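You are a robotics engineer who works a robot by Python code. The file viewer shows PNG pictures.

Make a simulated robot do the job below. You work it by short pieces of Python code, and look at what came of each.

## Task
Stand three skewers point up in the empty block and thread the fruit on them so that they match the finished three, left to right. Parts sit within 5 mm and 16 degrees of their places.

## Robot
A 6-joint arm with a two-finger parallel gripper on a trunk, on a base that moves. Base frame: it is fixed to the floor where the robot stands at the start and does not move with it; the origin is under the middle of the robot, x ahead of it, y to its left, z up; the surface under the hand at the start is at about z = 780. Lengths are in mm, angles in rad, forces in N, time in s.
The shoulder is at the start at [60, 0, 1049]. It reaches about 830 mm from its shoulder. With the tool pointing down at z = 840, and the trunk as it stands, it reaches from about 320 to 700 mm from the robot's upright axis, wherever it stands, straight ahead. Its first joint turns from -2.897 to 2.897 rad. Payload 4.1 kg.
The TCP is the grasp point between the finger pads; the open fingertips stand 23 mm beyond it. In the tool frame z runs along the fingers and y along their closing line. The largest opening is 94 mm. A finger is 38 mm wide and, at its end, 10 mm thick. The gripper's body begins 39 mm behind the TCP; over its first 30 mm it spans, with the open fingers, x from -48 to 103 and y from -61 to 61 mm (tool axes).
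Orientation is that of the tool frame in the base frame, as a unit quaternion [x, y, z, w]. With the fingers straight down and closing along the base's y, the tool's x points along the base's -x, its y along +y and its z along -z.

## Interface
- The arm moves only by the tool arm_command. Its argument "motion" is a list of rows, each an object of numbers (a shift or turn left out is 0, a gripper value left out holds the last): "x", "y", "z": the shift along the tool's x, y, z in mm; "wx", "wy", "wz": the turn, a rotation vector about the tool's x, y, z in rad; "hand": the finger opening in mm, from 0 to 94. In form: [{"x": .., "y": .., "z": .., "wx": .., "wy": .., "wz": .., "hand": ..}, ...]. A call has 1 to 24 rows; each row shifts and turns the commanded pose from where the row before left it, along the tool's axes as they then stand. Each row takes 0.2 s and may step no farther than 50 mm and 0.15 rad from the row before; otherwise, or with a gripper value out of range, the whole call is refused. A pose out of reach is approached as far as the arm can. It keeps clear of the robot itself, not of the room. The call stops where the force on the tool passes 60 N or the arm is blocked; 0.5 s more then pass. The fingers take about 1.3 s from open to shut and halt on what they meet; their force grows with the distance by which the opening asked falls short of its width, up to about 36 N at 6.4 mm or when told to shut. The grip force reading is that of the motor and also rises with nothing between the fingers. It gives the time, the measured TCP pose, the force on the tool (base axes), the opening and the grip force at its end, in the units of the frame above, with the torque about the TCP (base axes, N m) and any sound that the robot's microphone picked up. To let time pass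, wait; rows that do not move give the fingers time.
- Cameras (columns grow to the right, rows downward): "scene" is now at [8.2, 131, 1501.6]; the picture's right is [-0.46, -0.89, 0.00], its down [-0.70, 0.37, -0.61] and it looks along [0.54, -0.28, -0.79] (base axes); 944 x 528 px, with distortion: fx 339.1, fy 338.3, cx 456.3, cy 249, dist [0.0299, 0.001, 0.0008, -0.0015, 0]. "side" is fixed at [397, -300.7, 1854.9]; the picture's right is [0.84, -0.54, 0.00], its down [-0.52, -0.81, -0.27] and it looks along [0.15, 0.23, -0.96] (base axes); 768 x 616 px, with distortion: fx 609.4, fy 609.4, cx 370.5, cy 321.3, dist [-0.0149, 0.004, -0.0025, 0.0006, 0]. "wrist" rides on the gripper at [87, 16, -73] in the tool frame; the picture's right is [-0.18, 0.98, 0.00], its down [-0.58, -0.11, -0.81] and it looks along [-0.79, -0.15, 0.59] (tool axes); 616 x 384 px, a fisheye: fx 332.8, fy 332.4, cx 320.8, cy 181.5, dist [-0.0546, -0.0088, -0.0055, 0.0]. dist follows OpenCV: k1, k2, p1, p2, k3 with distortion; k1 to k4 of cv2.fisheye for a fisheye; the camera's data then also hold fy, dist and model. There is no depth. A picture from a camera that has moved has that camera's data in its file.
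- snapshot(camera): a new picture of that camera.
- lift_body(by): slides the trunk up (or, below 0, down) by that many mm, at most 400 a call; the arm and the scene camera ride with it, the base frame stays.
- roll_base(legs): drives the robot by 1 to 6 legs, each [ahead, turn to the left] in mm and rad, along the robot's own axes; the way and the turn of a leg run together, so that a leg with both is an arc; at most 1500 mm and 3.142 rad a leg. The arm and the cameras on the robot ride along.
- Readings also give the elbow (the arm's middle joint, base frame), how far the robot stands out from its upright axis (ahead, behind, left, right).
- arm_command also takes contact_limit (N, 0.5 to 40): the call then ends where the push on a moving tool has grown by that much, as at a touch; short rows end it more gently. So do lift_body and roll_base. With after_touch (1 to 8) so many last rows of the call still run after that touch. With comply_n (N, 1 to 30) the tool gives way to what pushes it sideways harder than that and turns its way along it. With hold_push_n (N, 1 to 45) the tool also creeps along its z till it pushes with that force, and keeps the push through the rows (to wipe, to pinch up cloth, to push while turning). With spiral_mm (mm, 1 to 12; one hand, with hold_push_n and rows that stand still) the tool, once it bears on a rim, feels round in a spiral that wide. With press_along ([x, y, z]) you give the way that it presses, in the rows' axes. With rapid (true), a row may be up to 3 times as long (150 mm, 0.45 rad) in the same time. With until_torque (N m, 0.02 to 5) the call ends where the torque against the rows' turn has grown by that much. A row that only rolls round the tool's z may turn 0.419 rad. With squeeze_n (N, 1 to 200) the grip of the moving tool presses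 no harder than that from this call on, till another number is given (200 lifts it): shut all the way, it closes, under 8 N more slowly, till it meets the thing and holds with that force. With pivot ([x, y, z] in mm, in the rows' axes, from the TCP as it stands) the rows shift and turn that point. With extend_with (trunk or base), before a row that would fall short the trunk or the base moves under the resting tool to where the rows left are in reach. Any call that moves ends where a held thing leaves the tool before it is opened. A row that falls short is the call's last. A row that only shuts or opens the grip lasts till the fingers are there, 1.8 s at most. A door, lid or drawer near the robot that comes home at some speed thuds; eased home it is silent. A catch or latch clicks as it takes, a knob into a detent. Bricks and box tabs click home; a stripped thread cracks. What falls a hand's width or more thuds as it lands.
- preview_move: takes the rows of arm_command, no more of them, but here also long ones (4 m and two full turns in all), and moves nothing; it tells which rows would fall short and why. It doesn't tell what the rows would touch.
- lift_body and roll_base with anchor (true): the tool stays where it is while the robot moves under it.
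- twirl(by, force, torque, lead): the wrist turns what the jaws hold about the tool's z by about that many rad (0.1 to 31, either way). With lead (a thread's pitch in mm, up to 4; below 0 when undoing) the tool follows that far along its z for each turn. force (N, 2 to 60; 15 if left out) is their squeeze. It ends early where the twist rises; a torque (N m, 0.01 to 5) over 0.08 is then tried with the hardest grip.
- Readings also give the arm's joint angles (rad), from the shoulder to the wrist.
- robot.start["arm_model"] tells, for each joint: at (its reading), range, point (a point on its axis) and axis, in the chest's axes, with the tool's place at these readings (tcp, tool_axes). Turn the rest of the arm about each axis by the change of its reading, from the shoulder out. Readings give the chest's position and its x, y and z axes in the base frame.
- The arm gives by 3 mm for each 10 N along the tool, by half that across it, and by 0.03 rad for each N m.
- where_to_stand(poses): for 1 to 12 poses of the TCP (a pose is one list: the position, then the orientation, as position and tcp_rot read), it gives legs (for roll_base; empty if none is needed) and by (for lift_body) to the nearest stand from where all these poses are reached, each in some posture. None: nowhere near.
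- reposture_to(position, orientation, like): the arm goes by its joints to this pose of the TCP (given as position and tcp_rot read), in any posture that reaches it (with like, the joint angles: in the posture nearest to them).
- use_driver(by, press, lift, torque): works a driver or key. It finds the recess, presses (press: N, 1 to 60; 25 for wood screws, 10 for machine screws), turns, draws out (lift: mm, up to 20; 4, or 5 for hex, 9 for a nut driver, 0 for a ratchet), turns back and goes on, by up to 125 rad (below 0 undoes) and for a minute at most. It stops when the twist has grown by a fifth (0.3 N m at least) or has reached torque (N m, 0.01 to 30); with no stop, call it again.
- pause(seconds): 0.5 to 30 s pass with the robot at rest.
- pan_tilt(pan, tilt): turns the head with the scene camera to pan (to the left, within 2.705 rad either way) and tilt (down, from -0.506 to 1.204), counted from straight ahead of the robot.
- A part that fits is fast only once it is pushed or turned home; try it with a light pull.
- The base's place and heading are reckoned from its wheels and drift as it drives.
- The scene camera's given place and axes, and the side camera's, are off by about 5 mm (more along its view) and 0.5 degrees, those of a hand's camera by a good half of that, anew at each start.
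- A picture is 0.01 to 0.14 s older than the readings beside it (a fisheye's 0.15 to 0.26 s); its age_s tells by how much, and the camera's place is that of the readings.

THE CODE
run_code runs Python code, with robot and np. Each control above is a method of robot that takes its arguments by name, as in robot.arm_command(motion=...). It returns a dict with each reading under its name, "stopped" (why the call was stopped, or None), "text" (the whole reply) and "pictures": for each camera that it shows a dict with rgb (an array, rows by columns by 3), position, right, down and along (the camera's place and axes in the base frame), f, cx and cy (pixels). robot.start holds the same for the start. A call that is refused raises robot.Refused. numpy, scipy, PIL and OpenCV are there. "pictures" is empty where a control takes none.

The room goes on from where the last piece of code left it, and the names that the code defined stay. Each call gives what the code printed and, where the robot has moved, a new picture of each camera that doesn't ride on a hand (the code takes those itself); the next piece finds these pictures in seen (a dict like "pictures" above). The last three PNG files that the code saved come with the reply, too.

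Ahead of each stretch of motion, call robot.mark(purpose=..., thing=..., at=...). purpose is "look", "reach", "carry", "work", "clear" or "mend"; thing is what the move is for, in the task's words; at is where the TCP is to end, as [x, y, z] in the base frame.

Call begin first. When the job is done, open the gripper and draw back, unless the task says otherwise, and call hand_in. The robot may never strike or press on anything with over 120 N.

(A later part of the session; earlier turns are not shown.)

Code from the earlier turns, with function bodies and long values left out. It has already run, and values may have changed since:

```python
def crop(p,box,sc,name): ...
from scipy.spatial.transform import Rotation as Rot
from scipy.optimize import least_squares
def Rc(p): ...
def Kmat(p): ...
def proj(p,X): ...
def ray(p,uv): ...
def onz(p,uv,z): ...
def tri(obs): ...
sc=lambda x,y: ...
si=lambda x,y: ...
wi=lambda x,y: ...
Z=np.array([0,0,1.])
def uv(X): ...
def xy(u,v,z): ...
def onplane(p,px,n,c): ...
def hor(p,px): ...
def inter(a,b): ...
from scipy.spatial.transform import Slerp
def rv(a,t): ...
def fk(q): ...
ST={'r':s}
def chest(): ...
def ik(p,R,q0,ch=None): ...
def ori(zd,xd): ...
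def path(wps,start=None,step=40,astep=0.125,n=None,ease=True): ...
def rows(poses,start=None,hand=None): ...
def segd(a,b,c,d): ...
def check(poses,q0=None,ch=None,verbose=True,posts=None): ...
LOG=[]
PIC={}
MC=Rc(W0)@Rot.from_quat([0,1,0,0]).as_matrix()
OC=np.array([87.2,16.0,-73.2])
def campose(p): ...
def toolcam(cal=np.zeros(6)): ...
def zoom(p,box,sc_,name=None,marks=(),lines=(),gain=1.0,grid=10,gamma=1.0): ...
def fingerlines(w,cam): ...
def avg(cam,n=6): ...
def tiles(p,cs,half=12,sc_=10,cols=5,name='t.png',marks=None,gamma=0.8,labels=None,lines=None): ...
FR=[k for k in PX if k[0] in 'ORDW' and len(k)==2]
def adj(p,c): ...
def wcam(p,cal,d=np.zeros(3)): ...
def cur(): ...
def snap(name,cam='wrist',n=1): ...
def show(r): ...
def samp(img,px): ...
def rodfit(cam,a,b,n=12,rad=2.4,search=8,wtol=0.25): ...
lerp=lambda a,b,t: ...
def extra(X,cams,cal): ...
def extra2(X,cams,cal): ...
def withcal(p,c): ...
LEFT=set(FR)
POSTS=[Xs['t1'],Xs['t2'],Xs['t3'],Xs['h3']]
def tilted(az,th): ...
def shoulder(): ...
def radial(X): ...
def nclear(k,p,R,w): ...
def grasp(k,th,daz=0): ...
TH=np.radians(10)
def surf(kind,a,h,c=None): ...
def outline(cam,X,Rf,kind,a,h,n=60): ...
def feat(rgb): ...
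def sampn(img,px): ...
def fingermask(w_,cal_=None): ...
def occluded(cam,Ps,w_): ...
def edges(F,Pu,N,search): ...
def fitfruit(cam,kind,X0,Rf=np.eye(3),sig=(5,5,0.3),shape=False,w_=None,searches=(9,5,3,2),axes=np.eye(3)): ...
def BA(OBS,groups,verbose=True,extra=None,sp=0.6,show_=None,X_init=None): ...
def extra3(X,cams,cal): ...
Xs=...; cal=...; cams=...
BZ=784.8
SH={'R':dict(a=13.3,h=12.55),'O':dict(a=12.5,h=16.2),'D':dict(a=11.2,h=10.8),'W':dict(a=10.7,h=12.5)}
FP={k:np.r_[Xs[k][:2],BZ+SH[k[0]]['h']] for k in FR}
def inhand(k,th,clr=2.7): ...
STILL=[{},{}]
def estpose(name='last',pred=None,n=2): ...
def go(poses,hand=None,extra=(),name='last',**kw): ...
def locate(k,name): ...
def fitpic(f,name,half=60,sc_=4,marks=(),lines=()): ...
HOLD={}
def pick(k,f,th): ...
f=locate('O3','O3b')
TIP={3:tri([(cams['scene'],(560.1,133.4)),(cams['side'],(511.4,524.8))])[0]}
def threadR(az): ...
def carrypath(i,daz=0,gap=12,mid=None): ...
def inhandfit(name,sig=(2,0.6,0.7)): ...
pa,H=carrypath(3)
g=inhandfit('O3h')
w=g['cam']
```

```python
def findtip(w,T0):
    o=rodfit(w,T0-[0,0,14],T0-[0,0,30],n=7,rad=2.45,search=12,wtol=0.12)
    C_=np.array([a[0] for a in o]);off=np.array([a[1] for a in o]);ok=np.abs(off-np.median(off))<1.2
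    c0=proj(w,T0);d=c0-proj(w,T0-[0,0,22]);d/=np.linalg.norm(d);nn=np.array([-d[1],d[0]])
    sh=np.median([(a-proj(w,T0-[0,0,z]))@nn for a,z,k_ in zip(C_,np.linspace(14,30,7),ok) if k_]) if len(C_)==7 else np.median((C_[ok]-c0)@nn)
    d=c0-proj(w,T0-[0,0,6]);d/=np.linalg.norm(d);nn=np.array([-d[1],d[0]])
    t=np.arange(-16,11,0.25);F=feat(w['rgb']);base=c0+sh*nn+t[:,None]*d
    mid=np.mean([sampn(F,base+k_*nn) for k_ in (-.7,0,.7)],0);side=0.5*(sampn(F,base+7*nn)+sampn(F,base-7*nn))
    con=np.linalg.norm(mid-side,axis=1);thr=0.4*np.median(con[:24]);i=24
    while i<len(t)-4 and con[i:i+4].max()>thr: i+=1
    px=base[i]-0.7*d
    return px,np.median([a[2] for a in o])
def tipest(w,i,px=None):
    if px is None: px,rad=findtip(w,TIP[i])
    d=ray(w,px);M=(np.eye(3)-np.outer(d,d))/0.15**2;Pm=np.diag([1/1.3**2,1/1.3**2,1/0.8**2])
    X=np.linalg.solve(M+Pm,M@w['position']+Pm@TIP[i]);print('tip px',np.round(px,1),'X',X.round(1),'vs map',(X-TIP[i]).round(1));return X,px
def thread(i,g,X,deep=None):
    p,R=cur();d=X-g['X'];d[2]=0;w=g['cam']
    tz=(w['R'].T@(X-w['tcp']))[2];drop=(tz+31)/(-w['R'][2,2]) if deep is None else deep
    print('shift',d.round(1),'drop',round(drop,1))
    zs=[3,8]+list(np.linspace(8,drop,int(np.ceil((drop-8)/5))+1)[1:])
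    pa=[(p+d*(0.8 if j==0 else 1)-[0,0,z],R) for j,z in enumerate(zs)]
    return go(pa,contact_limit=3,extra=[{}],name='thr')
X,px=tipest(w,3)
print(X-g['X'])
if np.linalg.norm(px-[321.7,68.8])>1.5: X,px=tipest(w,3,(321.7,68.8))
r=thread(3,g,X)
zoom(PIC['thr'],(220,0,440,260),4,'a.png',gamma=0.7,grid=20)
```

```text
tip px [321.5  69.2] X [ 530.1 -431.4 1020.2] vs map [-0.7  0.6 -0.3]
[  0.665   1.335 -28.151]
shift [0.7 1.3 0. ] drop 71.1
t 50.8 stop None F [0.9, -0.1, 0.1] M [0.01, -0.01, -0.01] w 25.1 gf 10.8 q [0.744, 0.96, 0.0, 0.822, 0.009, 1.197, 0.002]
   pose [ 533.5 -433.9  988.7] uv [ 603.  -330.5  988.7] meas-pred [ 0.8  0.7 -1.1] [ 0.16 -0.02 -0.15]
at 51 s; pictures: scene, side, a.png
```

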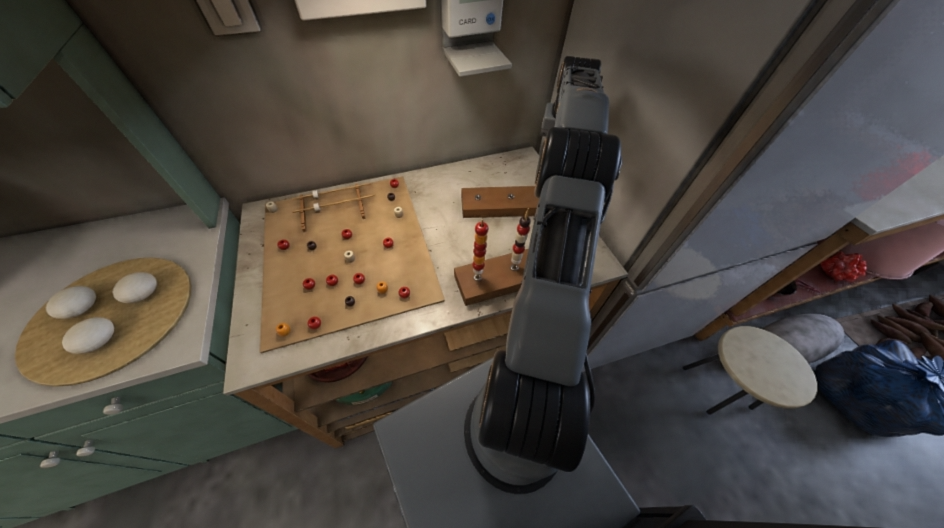

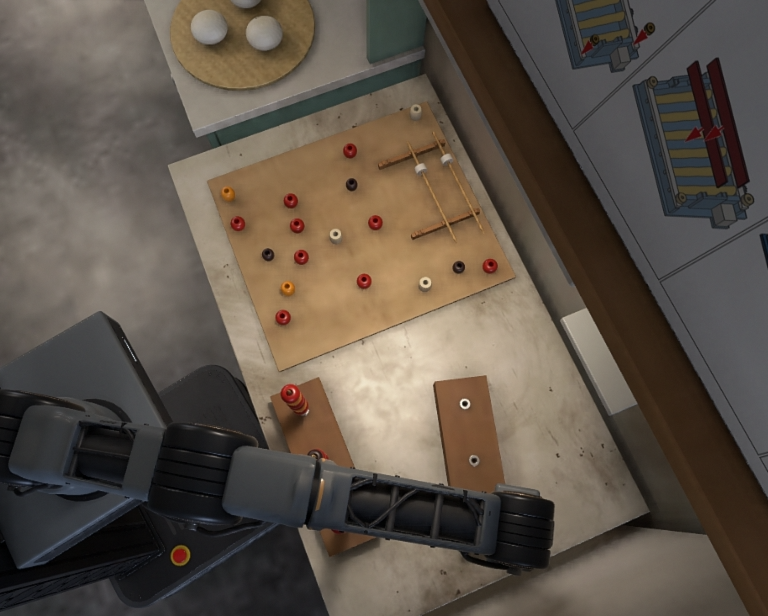

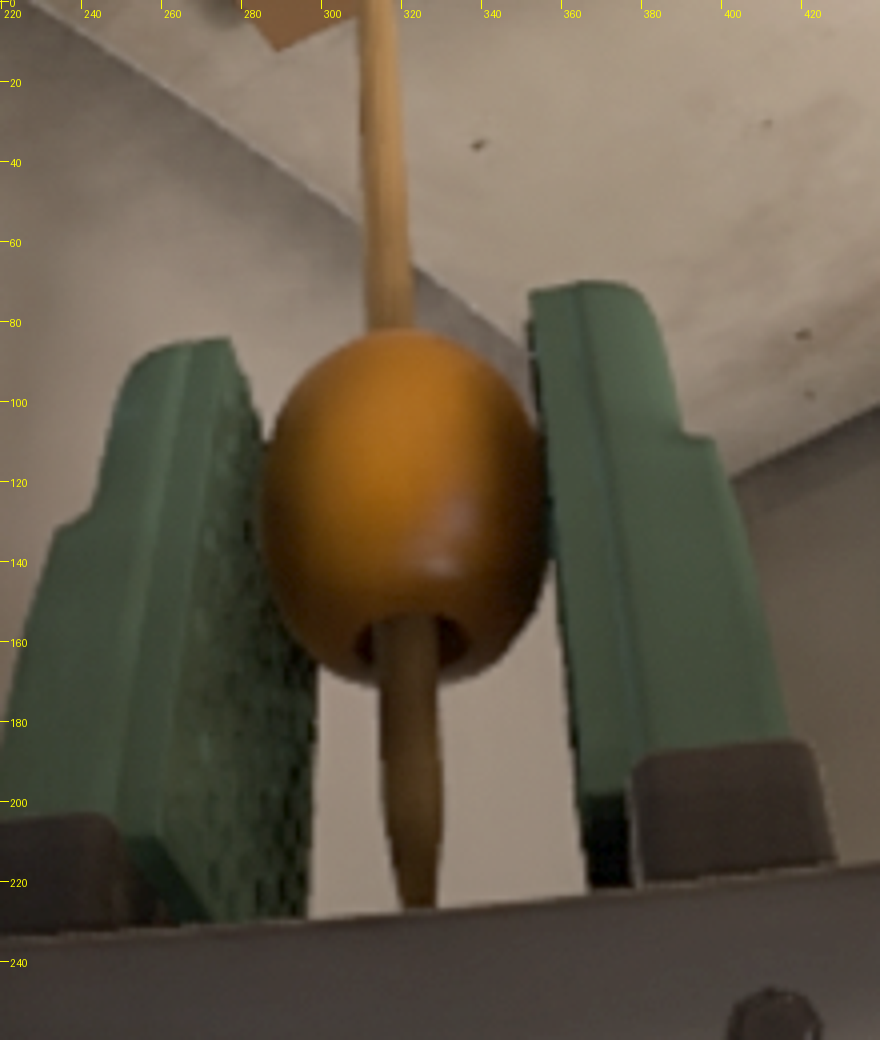

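```python
TIP[3]=np.array([530.3,-431.5,1020.3])
def release(wd):
    robot.mark(purpose='clear',thing=NAME[HOLD['k'][0]]+' on the skewer',at=[float(a) for a in cur()[0]+[0,0,65]])
    r=go([],extra=[{'hand':wd}],name='rel');LEFT.discard(HOLD['k']);return r
NAME={'R':'red fruit','O':'orange fruit','D':'dark fruit','W':'white fruit'}
def opening(k): return round(2*SH[k[0]]['a']+13)
def returnpath(k,th,daz=0,mid=None,up=1064):
    p,R=cur();G,Rg=grasp(k,th,daz);sl=Slerp([0,1],Rot.from_matrix([R,Rg]));a=uv(G);b=uv(p)
    if mid is None: mid=xy(0.45*a[0]+0.55*max(b[0]-20,560),min(a[1]-60,-30) if a[1]<150 else 10,1035)
    fr=np.linalg.norm((mid-p)[:2])/np.linalg.norm((G-p)[:2])
    p1=p.copy();p1[2]=up-10;m2=lerp(p,mid,0.4);m2[2]=up+10
    hv=2*SH[k[0]]['h']+3
    return path([(p1,R),(m2,sl(0.35*fr).as_matrix()),(mid,sl(min(fr,0.8)).as_matrix()),(G+[0,0,hv+45]+0.04*(mid-G),Rg),(G+[0,0,hv],Rg)]),G
def reach(k,th,daz=0,**kw):
    pa,G=returnpath(k,th,daz,**kw);check(pa,posts=POSTS,verbose=False);print('neighbours',round(nclear(k,*grasp(k,th,daz),opening(k))))
    robot.mark(purpose='reach',thing=NAME[k[0]],at=[float(a) for a in G])
    r=go(pa,hand={4:opening(k)} if abs(opening(k)-ST['r']['grip_width'])>3 else None,extra=STILL,name=k+'a');return locate(k,k+'a')
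TH=np.radians(13)
pa,G=returnpath('R6',TH);check(pa,posts=POSTS)
r=release(opening('R6'))
zoom(PIC['rel'],(160,0,480,260),3,'a.png',gamma=0.7,grid=20)
```

```text
[ 603. -330. 1002.] [ 0.75  0.95  0.    0.8   0.01  1.23 -0.  ] e0.0 lim0.76 dq0.03 link49 hand0
[ 603. -330. 1030.] [ 0.75  0.95  0.    0.73  0.01  1.31 -0.  ] e0.0 lim0.69 dq0.08 link77 hand0
[ 602. -321. 1061.] [ 0.73  0.91  0.    0.69  0.01  1.37 -0.03] e0.0 lim0.64 dq0.06 link109 hand16
[ 600. -285. 1069.] [ 0.69  0.79  0.    0.89  0.02  1.29 -0.03] e0.0 lim0.71 dq0.20 link126 hand26
[ 597. -247. 1073.] [ 0.63  0.69  0.    1.04  0.01  1.23 -0.02] e0.0 lim0.77 dq0.15 link148 hand44
[ 595. -210. 1074.] [ 0.58  0.62  0.    1.16  0.01  1.18 -0.02] e0.0 lim0.82 dq0.12 link173 hand76
[ 592. -172. 1072.] [ 0.52  0.56  0.    1.27  0.02  1.13 -0.03] e0.0 lim0.87 dq0.11 link200 hand111
[ 589. -135. 1066.] [ 0.46  0.51  0.    1.36  0.02  1.08 -0.03] e0.0 lim0.92 dq0.09 link216 hand100
[ 586.  -99. 1057.] [ 0.39  0.47  0.    1.44  0.02  1.03 -0.03] e0.0 lim0.97 dq0.08 link213 hand93
[ 584.  -63. 1047.] [ 0.33  0.45  0.    1.51  0.02  0.98 -0.04] e0.0 lim1.02 dq0.07 link201 hand93
[ 582.  -28. 1034.] [ 0.26  0.44  0.    1.56  0.02  0.93 -0.04] e0.0 lim1.01 dq0.07 link195 hand85
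[ 581.    6. 1018.] [ 0.19  0.45  0.    1.6   0.01  0.88 -0.02] e0.0 lim0.97 dq0.07 link195 hand81
[581.  38. 999.] [ 0.13  0.48  0.    1.62  0.01  0.83 -0.  ] e0.0 lim0.94 dq0.06 link201 hand83
[581.  68. 976.] [0.07 0.51 0.   1.64 0.   0.77 0.01] e0.0 lim0.93 dq0.06 link211 hand91
[581.  95. 950.] [ 0.02  0.56  0.    1.65 -0.    0.71  0.02] e0.0 lim0.92 dq0.06 link216 hand102
[581. 117. 919.] [-0.02  0.62  0.    1.65 -0.    0.65  0.01] e0.0 lim0.92 dq0.07 link212 hand115
[581. 128. 883.] [-0.04  0.7   0.    1.65  0.    0.57 -0.01] e0.0 lim0.92 dq0.08 link203 hand123
[581. 131. 855.] [-0.04  0.76  0.    1.64  0.    0.52 -0.  ] e0.0 lim0.92 dq0.06 link196 hand125
[581. 132. 842.] [-0.05  0.79  0.    1.64  0.    0.49  0.  ] e0.0 lim0.93 dq0.03 link192 hand126
n 19 max e 0.0 min lim 0.64 max dq 0.20 link 49 hand 0 q end [-0.05  0.79  0.    1.64  0.    0.49  0.  ]
t 51.8 stop None F [0.1, 0.0, 0.2] M [-0.02, 0.03, -0.01] w 39.9 gf 0.0 q [0.744, 0.96, 0.0, 0.822, 0.009, 1.197, 0.002]
   mean force [0.17, 0.32, 0.17]
   heard thud
   pose [ 533.6 -433.7  988.4] uv [ 603.1 -330.3  988.4] meas-pred [ 0.2  0.3 -0.4] [ 0.12 -0.02 -0.12]
at 52 s; pictures: scene, side, a.png
```

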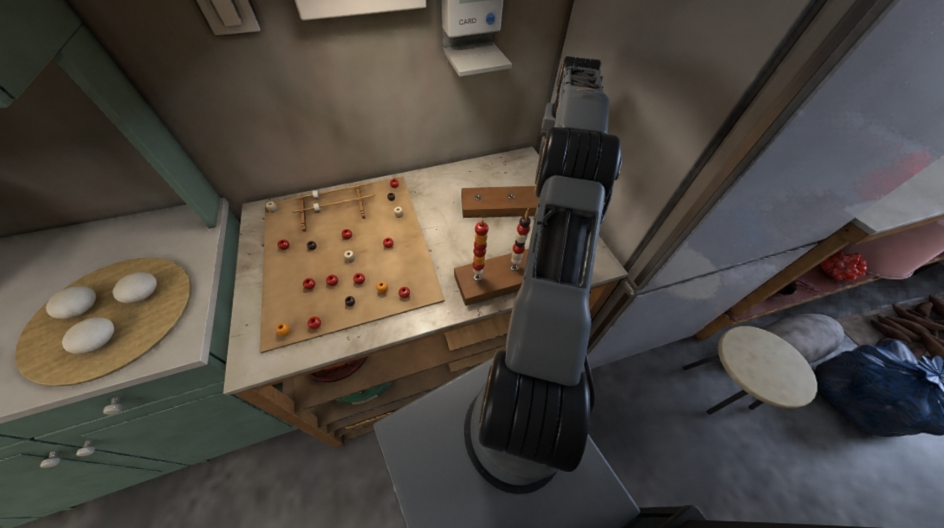

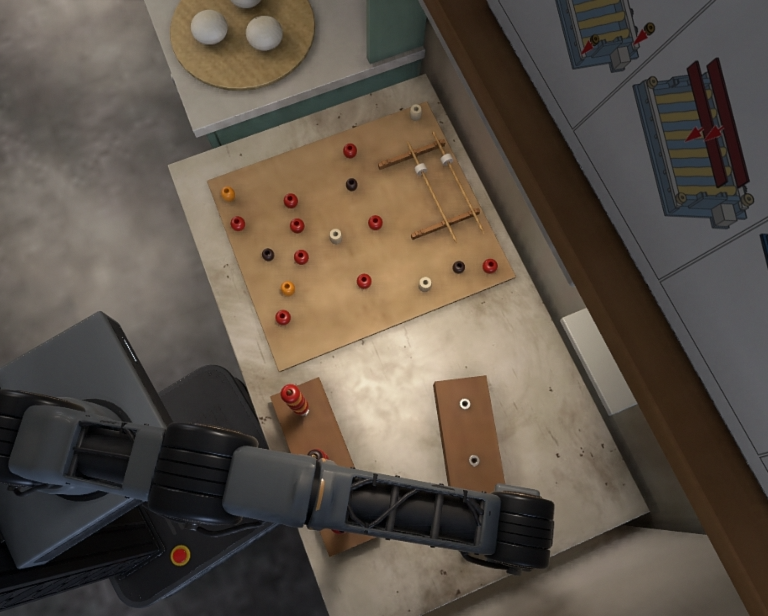

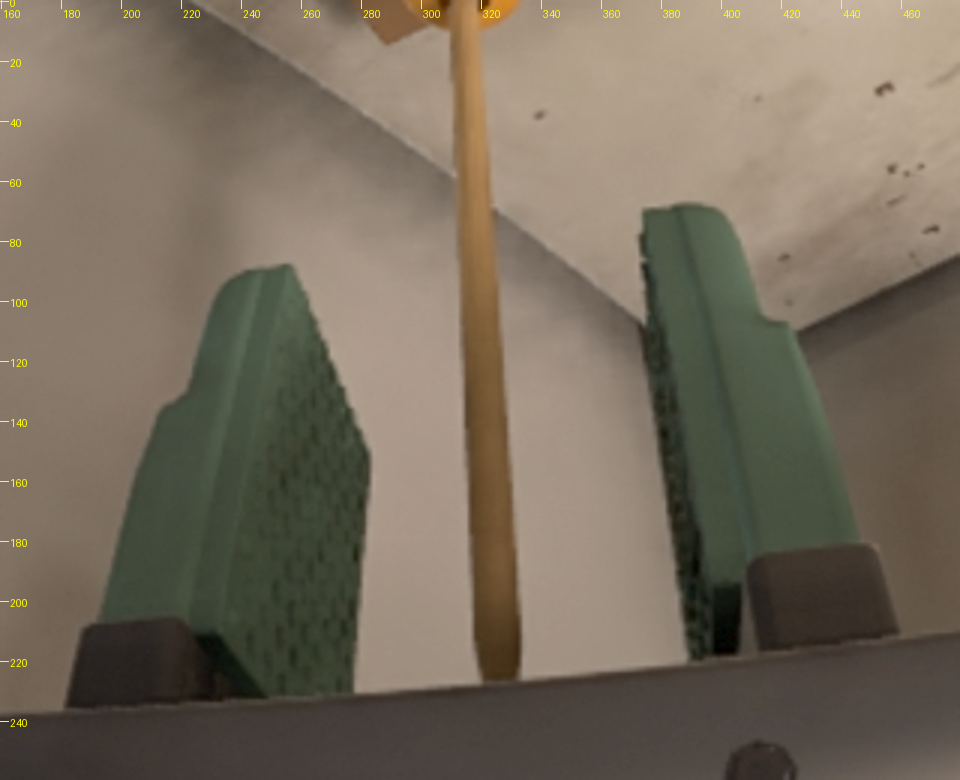

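```python
f=reach('R6',TH);fitpic(f,'a.png')
def status(name='b.png',box=(450,110,600,290),sc_=5):
    zoom(avg('scene',4),box,sc_,name,gamma=0.7,grid=20)
status()
```

```text
n 19 max e 0.0 min lim 0.63 max dq 0.20 link 49 hand 0 q end [-0.05  0.79  0.    1.64  0.    0.49  0.  ]
neighbours 46
t 56.1 stop None F [0.5, 0.3, 0.1] M [0.0, 0.02, 0.01] w 39.9 gf 0.1 q [-0.047, 0.784, 0.0, 1.635, 0.002, 0.494, 0.0]
   mean force [0.3, 0.51, -0.44]
   pose [595.   25.  842.3] uv [580.7 132.  842.3] meas-pred [-0.2  0.4  0.1] [ 0.06 -0.07 -0.07]
R6 seen [589.3  25.3 800.3] vs map [-3.7  0.6  2.9] n 60 med 0.38
at 56 s; pictures: scene, side, a.png, b.png
```

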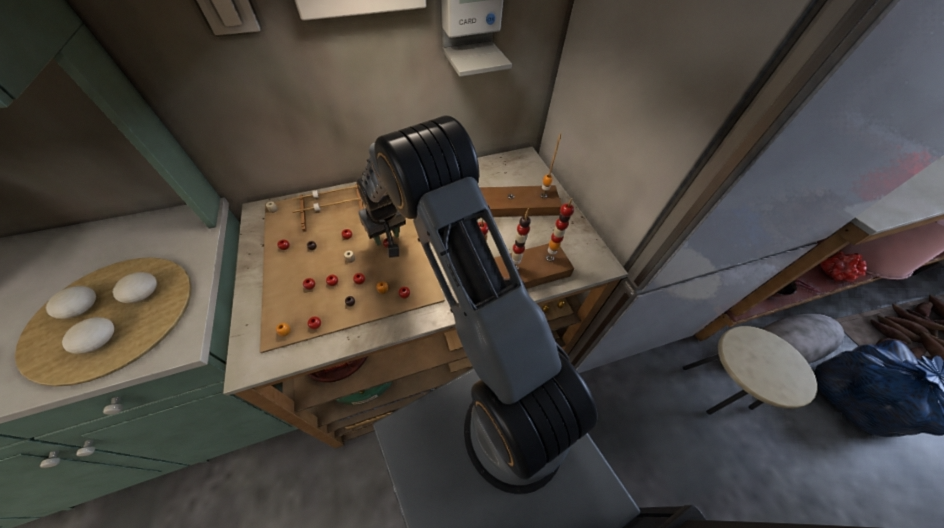

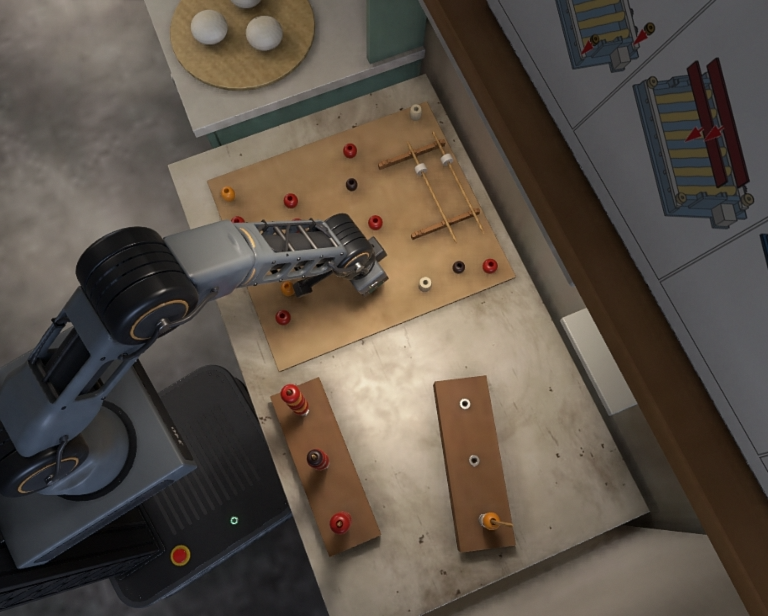

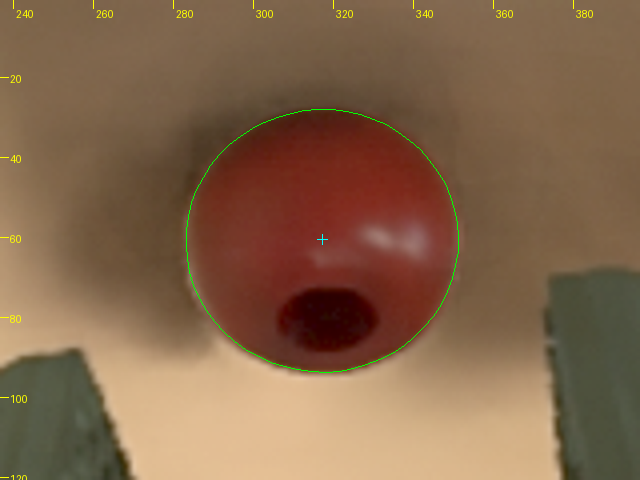

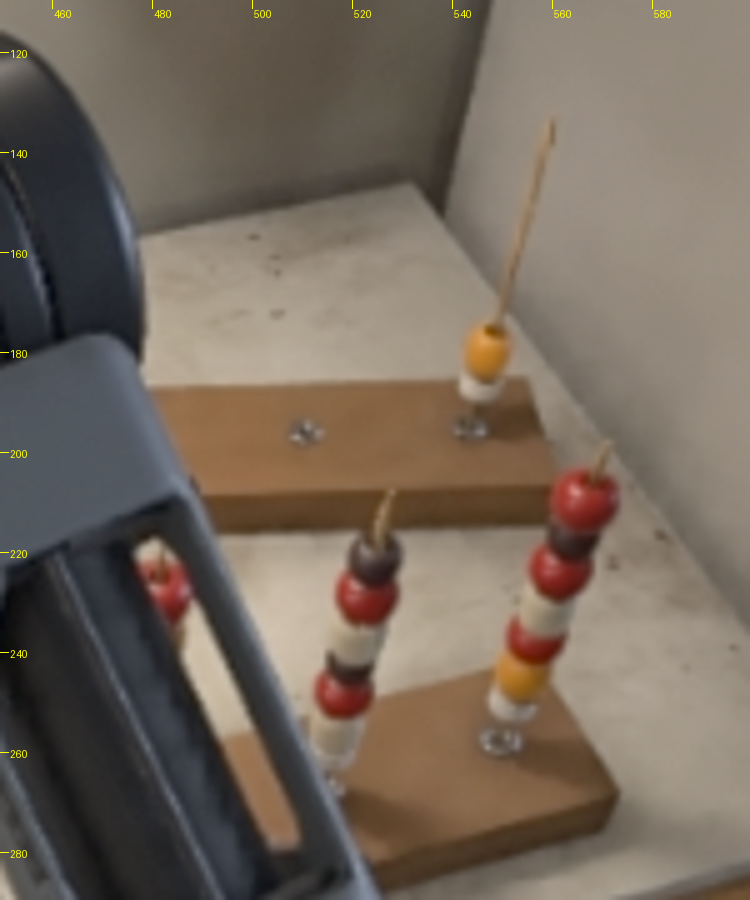

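```python
def fitfruit(cam,kind,X0,Rf=np.eye(3),sig=(5,5,0.3),shape=False,w_=None,searches=(9,5,3,2),axes=np.eye(3),ssig=0.5):
    F=feat(cam['rgb']);X=np.array(X0,float);a,h=SH[kind]['a'],SH[kind]['h'];a0,h0=a,h
    for se in searches:
        Pu,N,Ps=outline(cam,X,Rf,kind,a,h);d,g=edges(F,Pu,N,se)
        ok=(Pu[:,0]>3)&(Pu[:,0]<F.shape[1]-4)&(Pu[:,1]>3)&(Pu[:,1]<F.shape[0]-4)&(g>0.025)
        if w_ is not None: ok&=~occluded(cam,Ps,w_)
        E=(Pu+d[:,None]*N)[ok];Nn=N[ok];Lc=(Ps[ok]-X)@Rf;wt=np.clip(g[ok]/np.median(g[ok]),0.3,1.3);fs=max(0.7,se/4)
        def raw(x):
            k=np.array([x[3]/a,x[3]/a,x[4]/h]) if shape else 1
            return ((proj(cam,x[:3]+(Lc*k)@Rf.T)-E)*Nn).sum(1)
        def rs_(x):
            r=raw(x);r=np.sign(r)*fs*np.sqrt(np.log1p((r/fs)**2))*wt/1.5
            return np.r_[r,((x[:3]-X0)@axes)/np.array(sig),([(x[3]-a0)/ssig,(x[4]-h0)/ssig] if shape else [])]
        so=least_squares(rs_,np.r_[X,a,h] if shape else X);X=so.x[:3];med=float(np.median(np.abs(raw(so.x))))
        if shape: a,h=so.x[3:]
    Pu,N,Ps=outline(cam,X,Rf,kind,a,h)
    return dict(X=X,a=a,h=h,E=E,Pu=Pu,n=len(E),med=med,px=proj(cam,X))
CZ={'R':797.3,'O':800.9,'D':795.6,'W':797.3}
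def inhand(k,th,clr=2.7):
    xt=min(11,2+np.degrees(th)*0.3)
    return np.array([xt,0,23-(CZ[k[0]]-BZ-clr-(19-xt)*np.sin(th))/np.cos(th)])
def locate(k,name):
    w=wcam(PIC[name],cal);f=fitfruit(w,k[0],FP[k],sig=(6,6,0.1),shape=True,w_=PIC[name]['w'],searches=(10,6,3,2));f['cam']=w
    print(k,'seen',f['X'].round(1),'vs map',(f['X']-FP[k]).round(1),'a %.2f h %.2f'%(f['a'],f['h']),'n',f['n'],'med %.2f'%f['med']);return f
def pick(k,f,th):
    p,R=cur();Ra=f['cam']['R'];X=f['X'].copy()
    e=np.cross(Ra[:,1],Z);X+=0.3*e*((FP[k]-X)@e)
    T=X-Ra@inhand(k,th)
    d=T-p;pa=[(p+d*[0.75,0.75,0.25],R),(p+d*[1,1,0.62],R),(p+d*[1,1,0.9],R),(T,R)]
    r=go(pa,extra=[{},{'hand':0}],squeeze_n=12,name=k+'g')
    w=wcam(PIC[k+'g'],cal);g=fitfruit(w,k[0],X,sig=(1.5,1.5,0.6),shape=True,w_=r['grip_width']+1,searches=(7,4,3,2));g['cam']=w
    HOLD.update(k=k,t=w['R'].T@(g['X']-w['tcp']),ax=w['R'].T@Z,w=r['grip_width'])
    print('in hand',HOLD['t'].round(1),'aim',inhand(k,th).round(1),'a %.2f h %.2f'%(g['a'],g['h']),'n',g['n'],'med %.2f'%g['med']);return g
def inhandfit(name,sig=(1.0,0.6,1.0)):
    w=wcam(PIC[name],cal);a=w['R']@HOLD['ax'];Rf=Rot.align_vectors([a],[Z])[0].as_matrix()
    g=fitfruit(w,HOLD['k'][0],w['tcp']+w['R']@HOLD['t'],Rf=Rf,sig=sig,shape=True,axes=np.c_[np.cross(w['R'][:,1],Z),w['R'][:,1],Z],w_=HOLD['w']+1,searches=(6,4,3,2));g['cam']=w;g['ax']=a
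    print('in hand now',(w['R'].T@(g['X']-w['tcp'])).round(1),'was',HOLD['t'].round(1),'a %.2f h %.2f'%(g['a'],g['h']),'n',g['n'],'med %.2f'%g['med'],'axis',a.round(3));return g
SH['R']=dict(a=13.6,h=12.7)
f=locate('R6','R6a')
SH['R']=dict(a=f['a'],h=f['h'])
assert np.linalg.norm(f['X']-FP['R6'])<3
g=pick('R6',f,TH);fitpic(g,'b.png')
```

```text
R6 seen [592.2  25.  797.4] vs map [-0.7  0.4  0. ] a 13.56 h 13.20 n 60 med 0.28
t 58.5 stop None F [0.4, 0.1, 0.2] M [-0.01, 0.0, -0.01] w 26.9 gf 9.8 q [-0.045, 0.846, 0.0, 1.625, 0.002, 0.443, 0.0]
   mean force [0.11, 0.03, 0.11]
   pose [595.   24.8 814.9] uv [580.7 131.8 814.9] meas-pred [ 0.5 -0.4  1. ] [ 0.04  0.02 -0.06]
in hand [ 5.8 -0.1 16.5] aim [ 5.9  0.  16. ] a 13.80 h 13.05 n 60 med 0.43
at 59 s; pictures: scene, side, b.png
```

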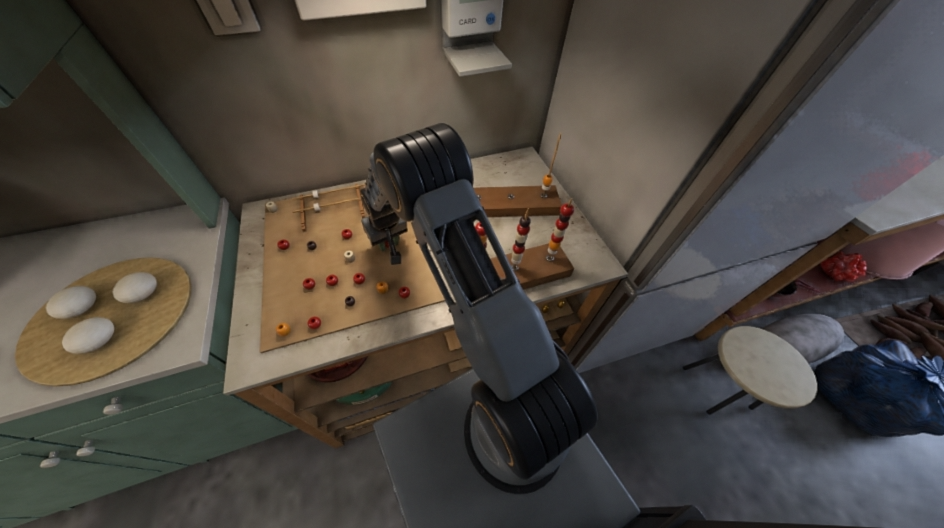

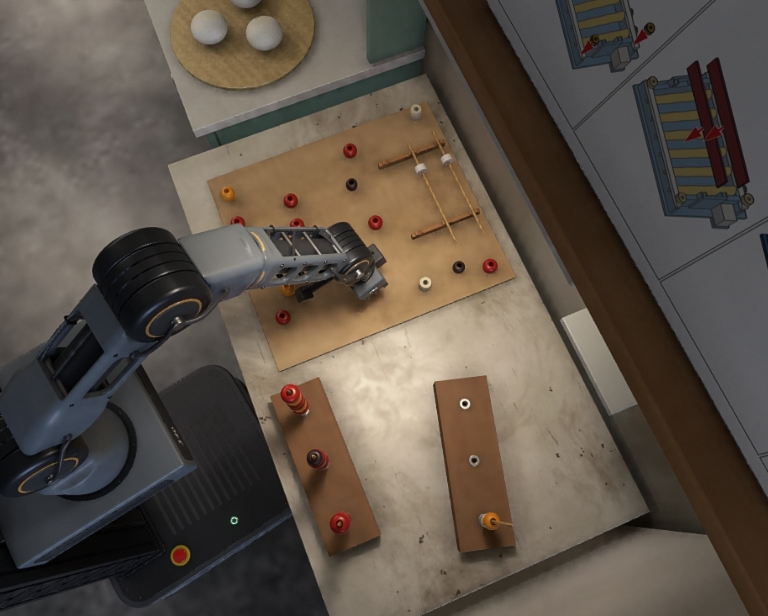

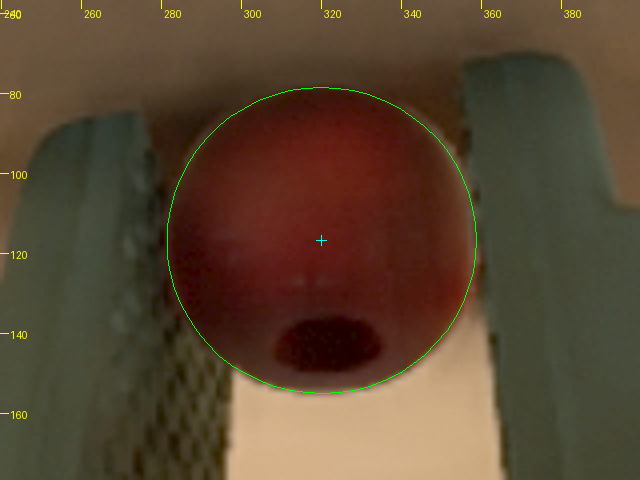

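```python
SIDE={1:'left',2:'middle',3:'right'}
def carry(i,daz=0,**kw):
    k=HOLD['k'];pa,H=carrypath(i,daz,**kw);check(pa,posts=POSTS,verbose=False)
    robot.mark(purpose='carry',thing=NAME[k[0]]+' onto the '+SIDE[i]+' skewer',at=[float(a) for a in H-[0,0,72]])
    r=go(pa,extra=STILL,name=k+'h');assert r['stopped'] is None
    g=inhandfit(k+'h');w=g['cam'];X,px=tipest(w,i);print('offset',(X-g['X']).round(1))
    zoom(w,(240,0,400,180),4,'c.png',marks=[g['px'],px],lines=[np.r_[g['Pu'],g['Pu'][:1]]],gamma=0.7,grid=20)
    return g,X
def thread(i,g,X,deep=None):
    p,R=cur();d=X-g['X'];d[2]=0;w=g['cam']
    tz=(w['R'].T@(X-w['tcp']))[2];drop=(tz+33)/(-w['R'][2,2])
    if deep is not None: drop=min(drop,g['X'][2]-deep)
    print('shift',d.round(1),'drop',round(drop,1))
    zs=[3,8]+list(np.linspace(8,drop,int(np.ceil((drop-8)/5))+1)[1:])
    pa=[(p+d*(0.8 if j==0 else 1)-[0,0,z],R) for j,z in enumerate(zs)]
    r=go(pa,contact_limit=3,extra=[{}],name='thr');zoom(PIC['thr'],(220,0,440,250),3,'d.png',gamma=0.7,grid=20);return r
g,X=carry(3)
```

```text
n 18 max e 0.0 min lim 0.73 max dq 0.14 link 110 hand 16 q end [ 0.74  0.87  0.    0.77  0.    1.27 -0.  ]
t 62.6 stop None F [0.1, -0.1, -0.7] M [0.01, 0.0, -0.01] w 26.8 gf 9.9 q [0.742, 0.873, 0.0, 0.764, 0.002, 1.279, -0.007]
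   mean force [0.07, -0.02, -0.08]
   pose [ 532.3 -432.2 1062.7] uv [ 601.6 -329.1 1062.7] meas-pred [ 0.7  0.7 -0.3] [0.06 0.16 0.37]
in hand now [ 5.9 -0.1 16.6] was [ 5.8 -0.1 16.5] a 13.62 h 13.21 n 60 med 0.25 axis [ 0.003 -0.001  1.   ]
tip px [317.   68.8] X [ 531.1 -431.9 1020.6] vs map [ 0.8 -0.4  0.3]
offset [  0.4  -1.  -24.7]
at 63 s; pictures: scene, side, c.png
```

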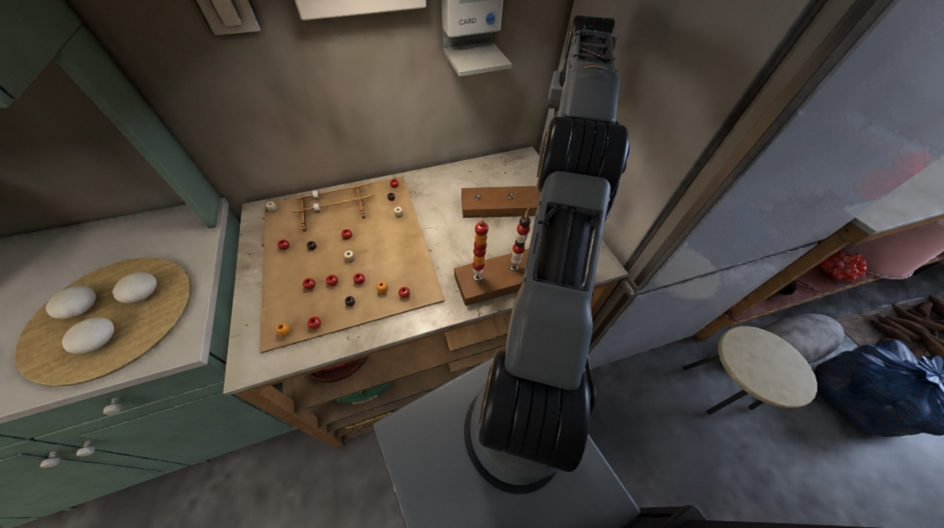

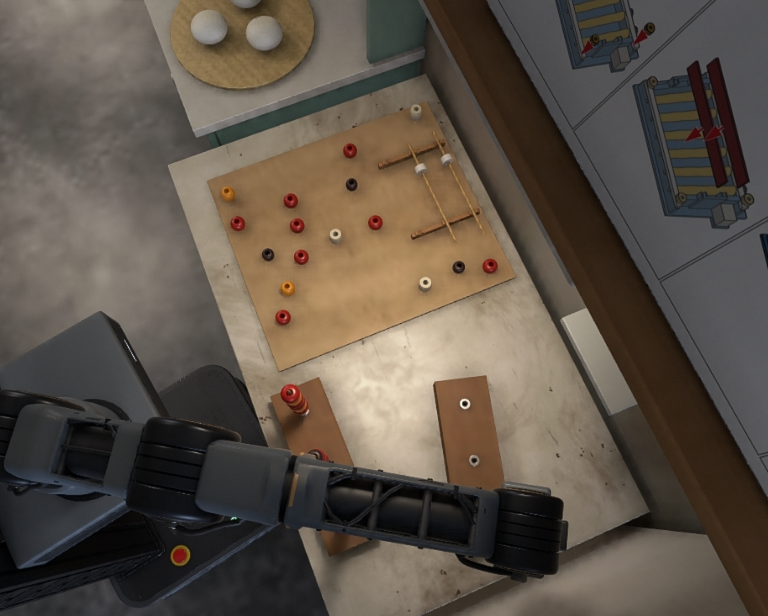

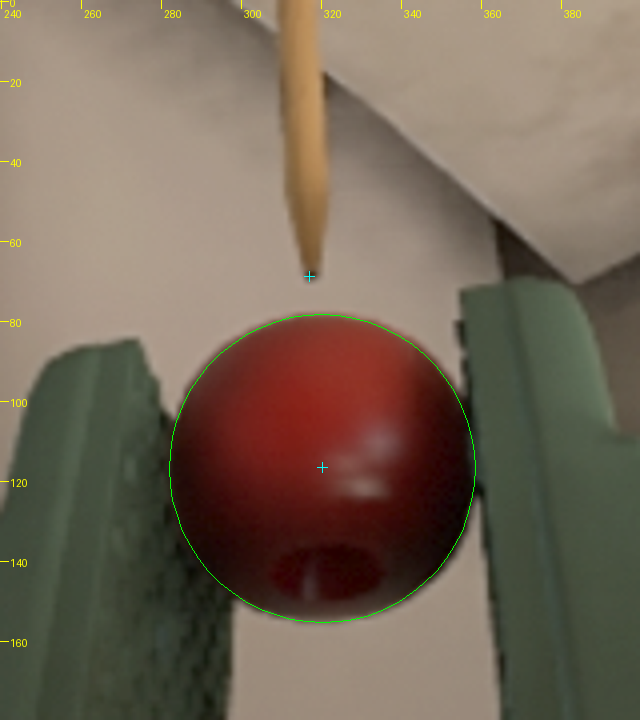

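```python
r=thread(3,g,X)
assert r['stopped'] is None
release(opening('W3'))
f=reach('W3',TH);fitpic(f,'a.png');status()
```

```text
shift [ 0.4 -1.   0. ] drop 75.7
t 66.2 stop None F [-0.1, 0.5, 0.4] M [0.03, -0.01, 0.01] w 26.8 gf 9.7 q [0.744, 0.895, 0.0, 0.948, 0.0, 1.072, 0.002]
   pose [ 531.9 -433.6  987.8] uv [ 601.4 -330.4  987.8] meas-pred [-1.2 -0.5  1.1] [-0.14 -0.02 -0.24]
t 67.0 stop None F [0.0, 0.1, -0.5] M [0.02, 0.04, 0.01] w 33.9 gf 0.0 q [0.744, 0.895, 0.0, 0.948, 0.0, 1.072, 0.002]
   mean force [-0.17, 0.01, -0.1]
   pose [ 531.6 -433.7  988. ] uv [ 601.2 -330.6  988. ] meas-pred [-0.4 -0.1  0.3] [-0.11 -0.01 -0.18]
n 18 max e 0.0 min lim 0.76 max dq 0.12 link 49 hand 0 q end [0.07 1.04 0.   1.13 0.   0.74 0.  ]
neighbours 37
t 71.1 stop None F [0.3, 0.0, 1.0] M [-0.02, -0.06, 0.01] w 33.9 gf 0.0 q [0.066, 1.04, 0.0, 1.133, 0.002, 0.738, -0.002]
   mean force [0.17, 0.02, -0.11]
   pose [684.7 -41.1 842.5] uv [680.9  83.2 842.5] meas-pred [-0.   1.1  0.4] [ 0.01 -0.18 -0.  ]
W3 seen [682.9 -41.  797.3] vs map [ 0.3  0.7 -0. ] a 11.16 h 11.52 n 60 med 0.69
at 71 s; pictures: scene, side, d.png, a.png, b.png
```

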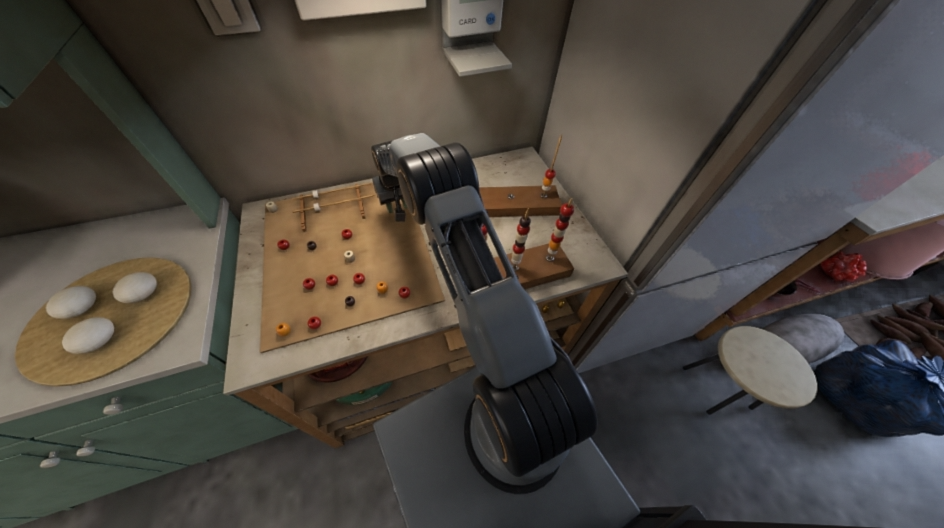

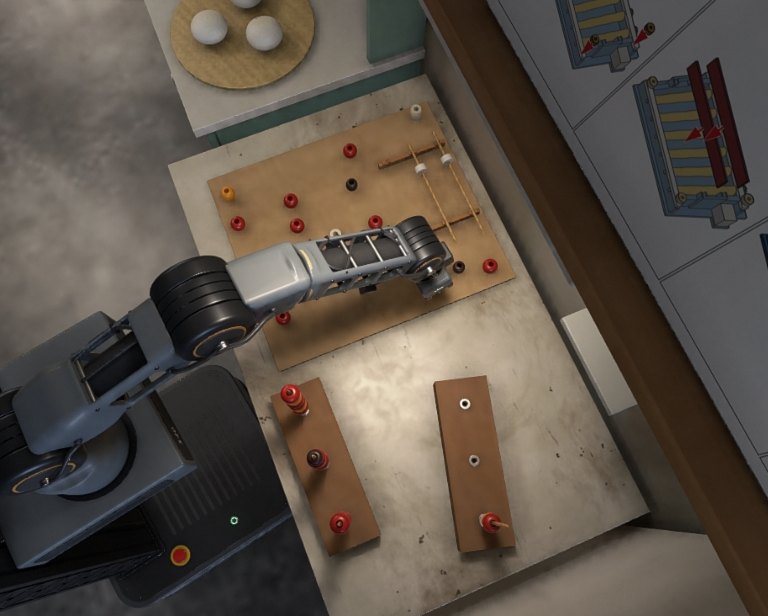

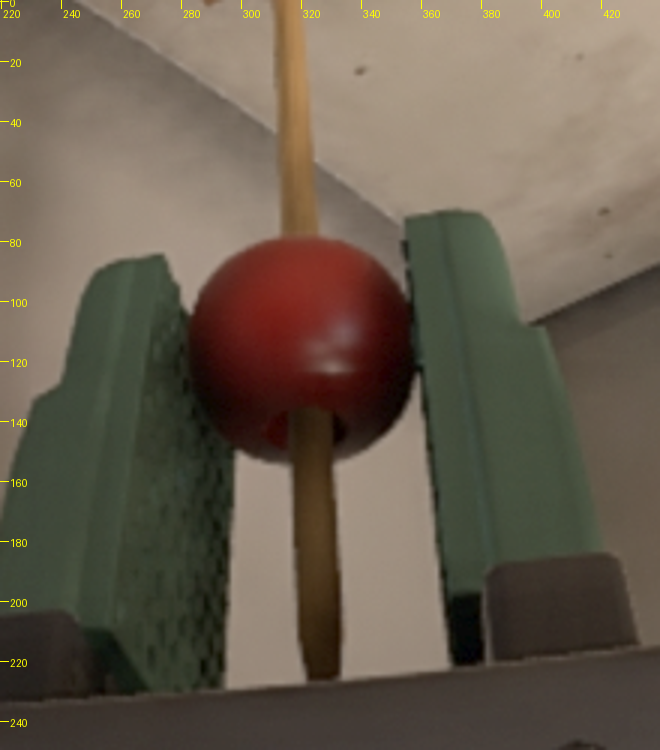

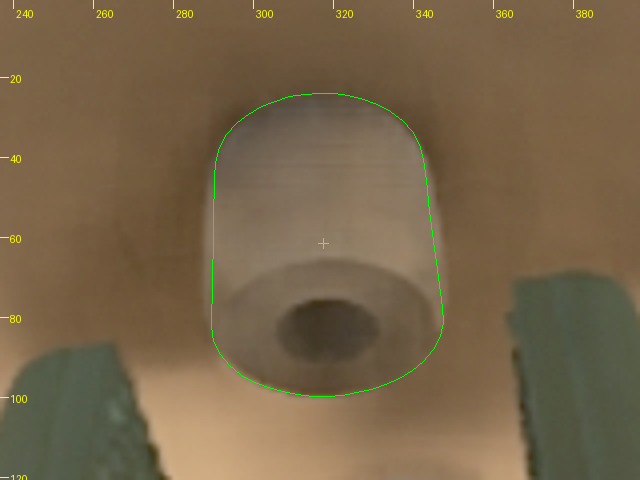

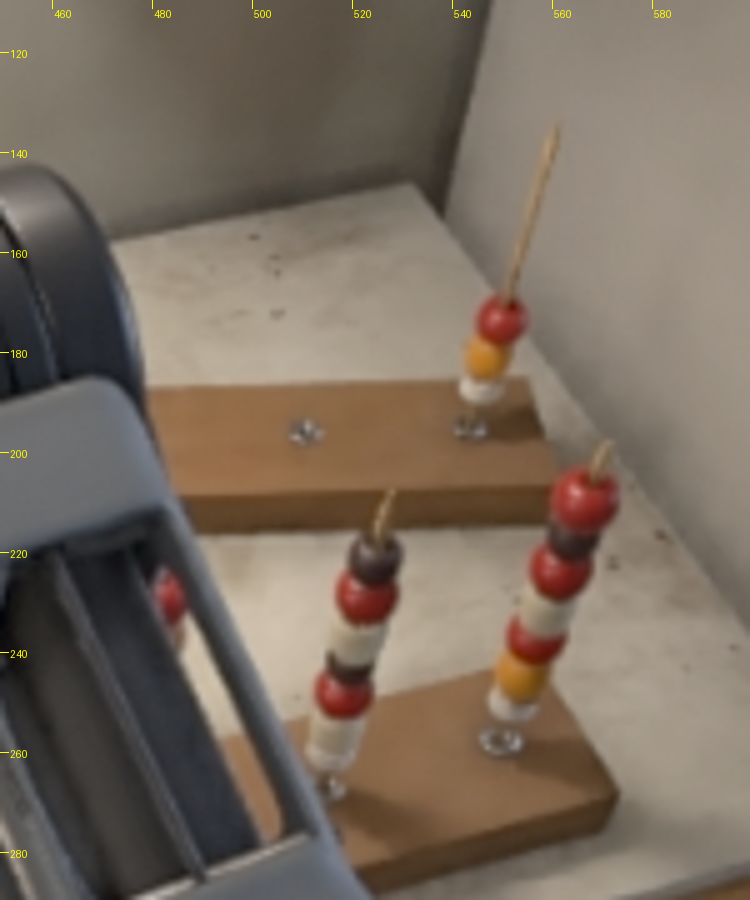

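```python
def surf(kind,a,h,c=None):
    ph=np.linspace(0,2*np.pi,48,endpoint=False)
    if kind=='W': zs=np.linspace(-h,h,11);rs=a*(1-0.11*(zs/h)**2)
    else:
        c=c or h/np.sqrt(1-(4.5/a)**2);t=np.linspace(-1,1,25)*np.arcsin(min(h/c,1));zs=c*np.sin(t);rs=a*np.cos(t)
    return np.concatenate([np.c_[r*np.cos(ph),r*np.sin(ph),np.full(48,z)] for r,z in zip(rs,zs)])
def tipest(w,i,px=None):
    if px is None: px,rad=findtip(w,TIP[i])
    d=ray(w,px);M=(np.eye(3)-np.outer(d,d))/0.15**2;Pm=np.diag([1/3**2,1/3**2,1/0.7**2])
    X=np.linalg.solve(M+Pm,M@w['position']+Pm@TIP[i]);print('tip px',np.round(px,1),'X',X.round(1),'vs map',(X-TIP[i]).round(1));return X,px
SH['W']=dict(a=11.7,h=12.3)
f=locate('W3','W3a');fitpic(f,'a.png',marks=[proj(f['cam'],f['X']+[0,0,12.4])])
assert f['med']<0.6 and np.linalg.norm(f['X']-FP['W3'])<3
SH['W']=dict(a=f['a'],h=f['h'])
g=pick('W3',f,TH);fitpic(g,'b.png')
assert 20<ST['r']['grip_width']<26
g,X=carry(3)
```

```text
W3 seen [682.7 -41.1 797.3] vs map [ 0.1  0.6 -0. ] a 12.16 h 11.82 n 60 med 0.36
t 73.5 stop None F [-0.2, -0.5, -0.5] M [0.01, 0.01, -0.01] w 23.3 gf 10.2 q [0.066, 1.096, 0.0, 1.117, 0.002, 0.7, 0.0]
   mean force [0.14, -0.15, 0.09]
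   pose [684.7 -40.9 814.4] uv [680.8  83.4 814.4] meas-pred [-0.1  0.5  0.2] [ 0.01 -0.09 -0.01]
in hand [ 5.  -0.4 16.1] aim [ 5.9  0.  16. ] a 12.33 h 11.71 n 60 med 0.42
n 17 max e 0.0 min lim 0.75 max dq 0.11 link 108 hand 15 q end [0.74 0.86 0.   0.79 0.   1.26 0.  ]
t 77.5 stop None F [-0.9, -0.2, 0.1] M [-0.01, -0.02, -0.05] w 23.0 gf 9.7 q [0.744, 0.871, 0.0, 0.778, 0.003, 1.262, -0.002]
   mean force [0.27, 0.0, 0.05]
   pose [ 533.2 -434.2 1059.7] uv [ 602.8 -330.8 1059.7] meas-pred [ 1.7 -2.2 -1.3] [ 0.1  -0.17  0.04]
in hand now [ 5.  -0.5 16.2] was [ 5.  -0.4 16.1] a 12.04 h 11.73 n 60 med 0.28 axis [-0.003 -0.002  1.   ]
tip px [311.   64.3] X [ 527.1 -430.9 1020.2] vs map [-3.2  0.6 -0.1]
offset [ -5.    2.8 -22.6]
at 78 s; pictures: scene, side, a.png, b.png, c.png
```

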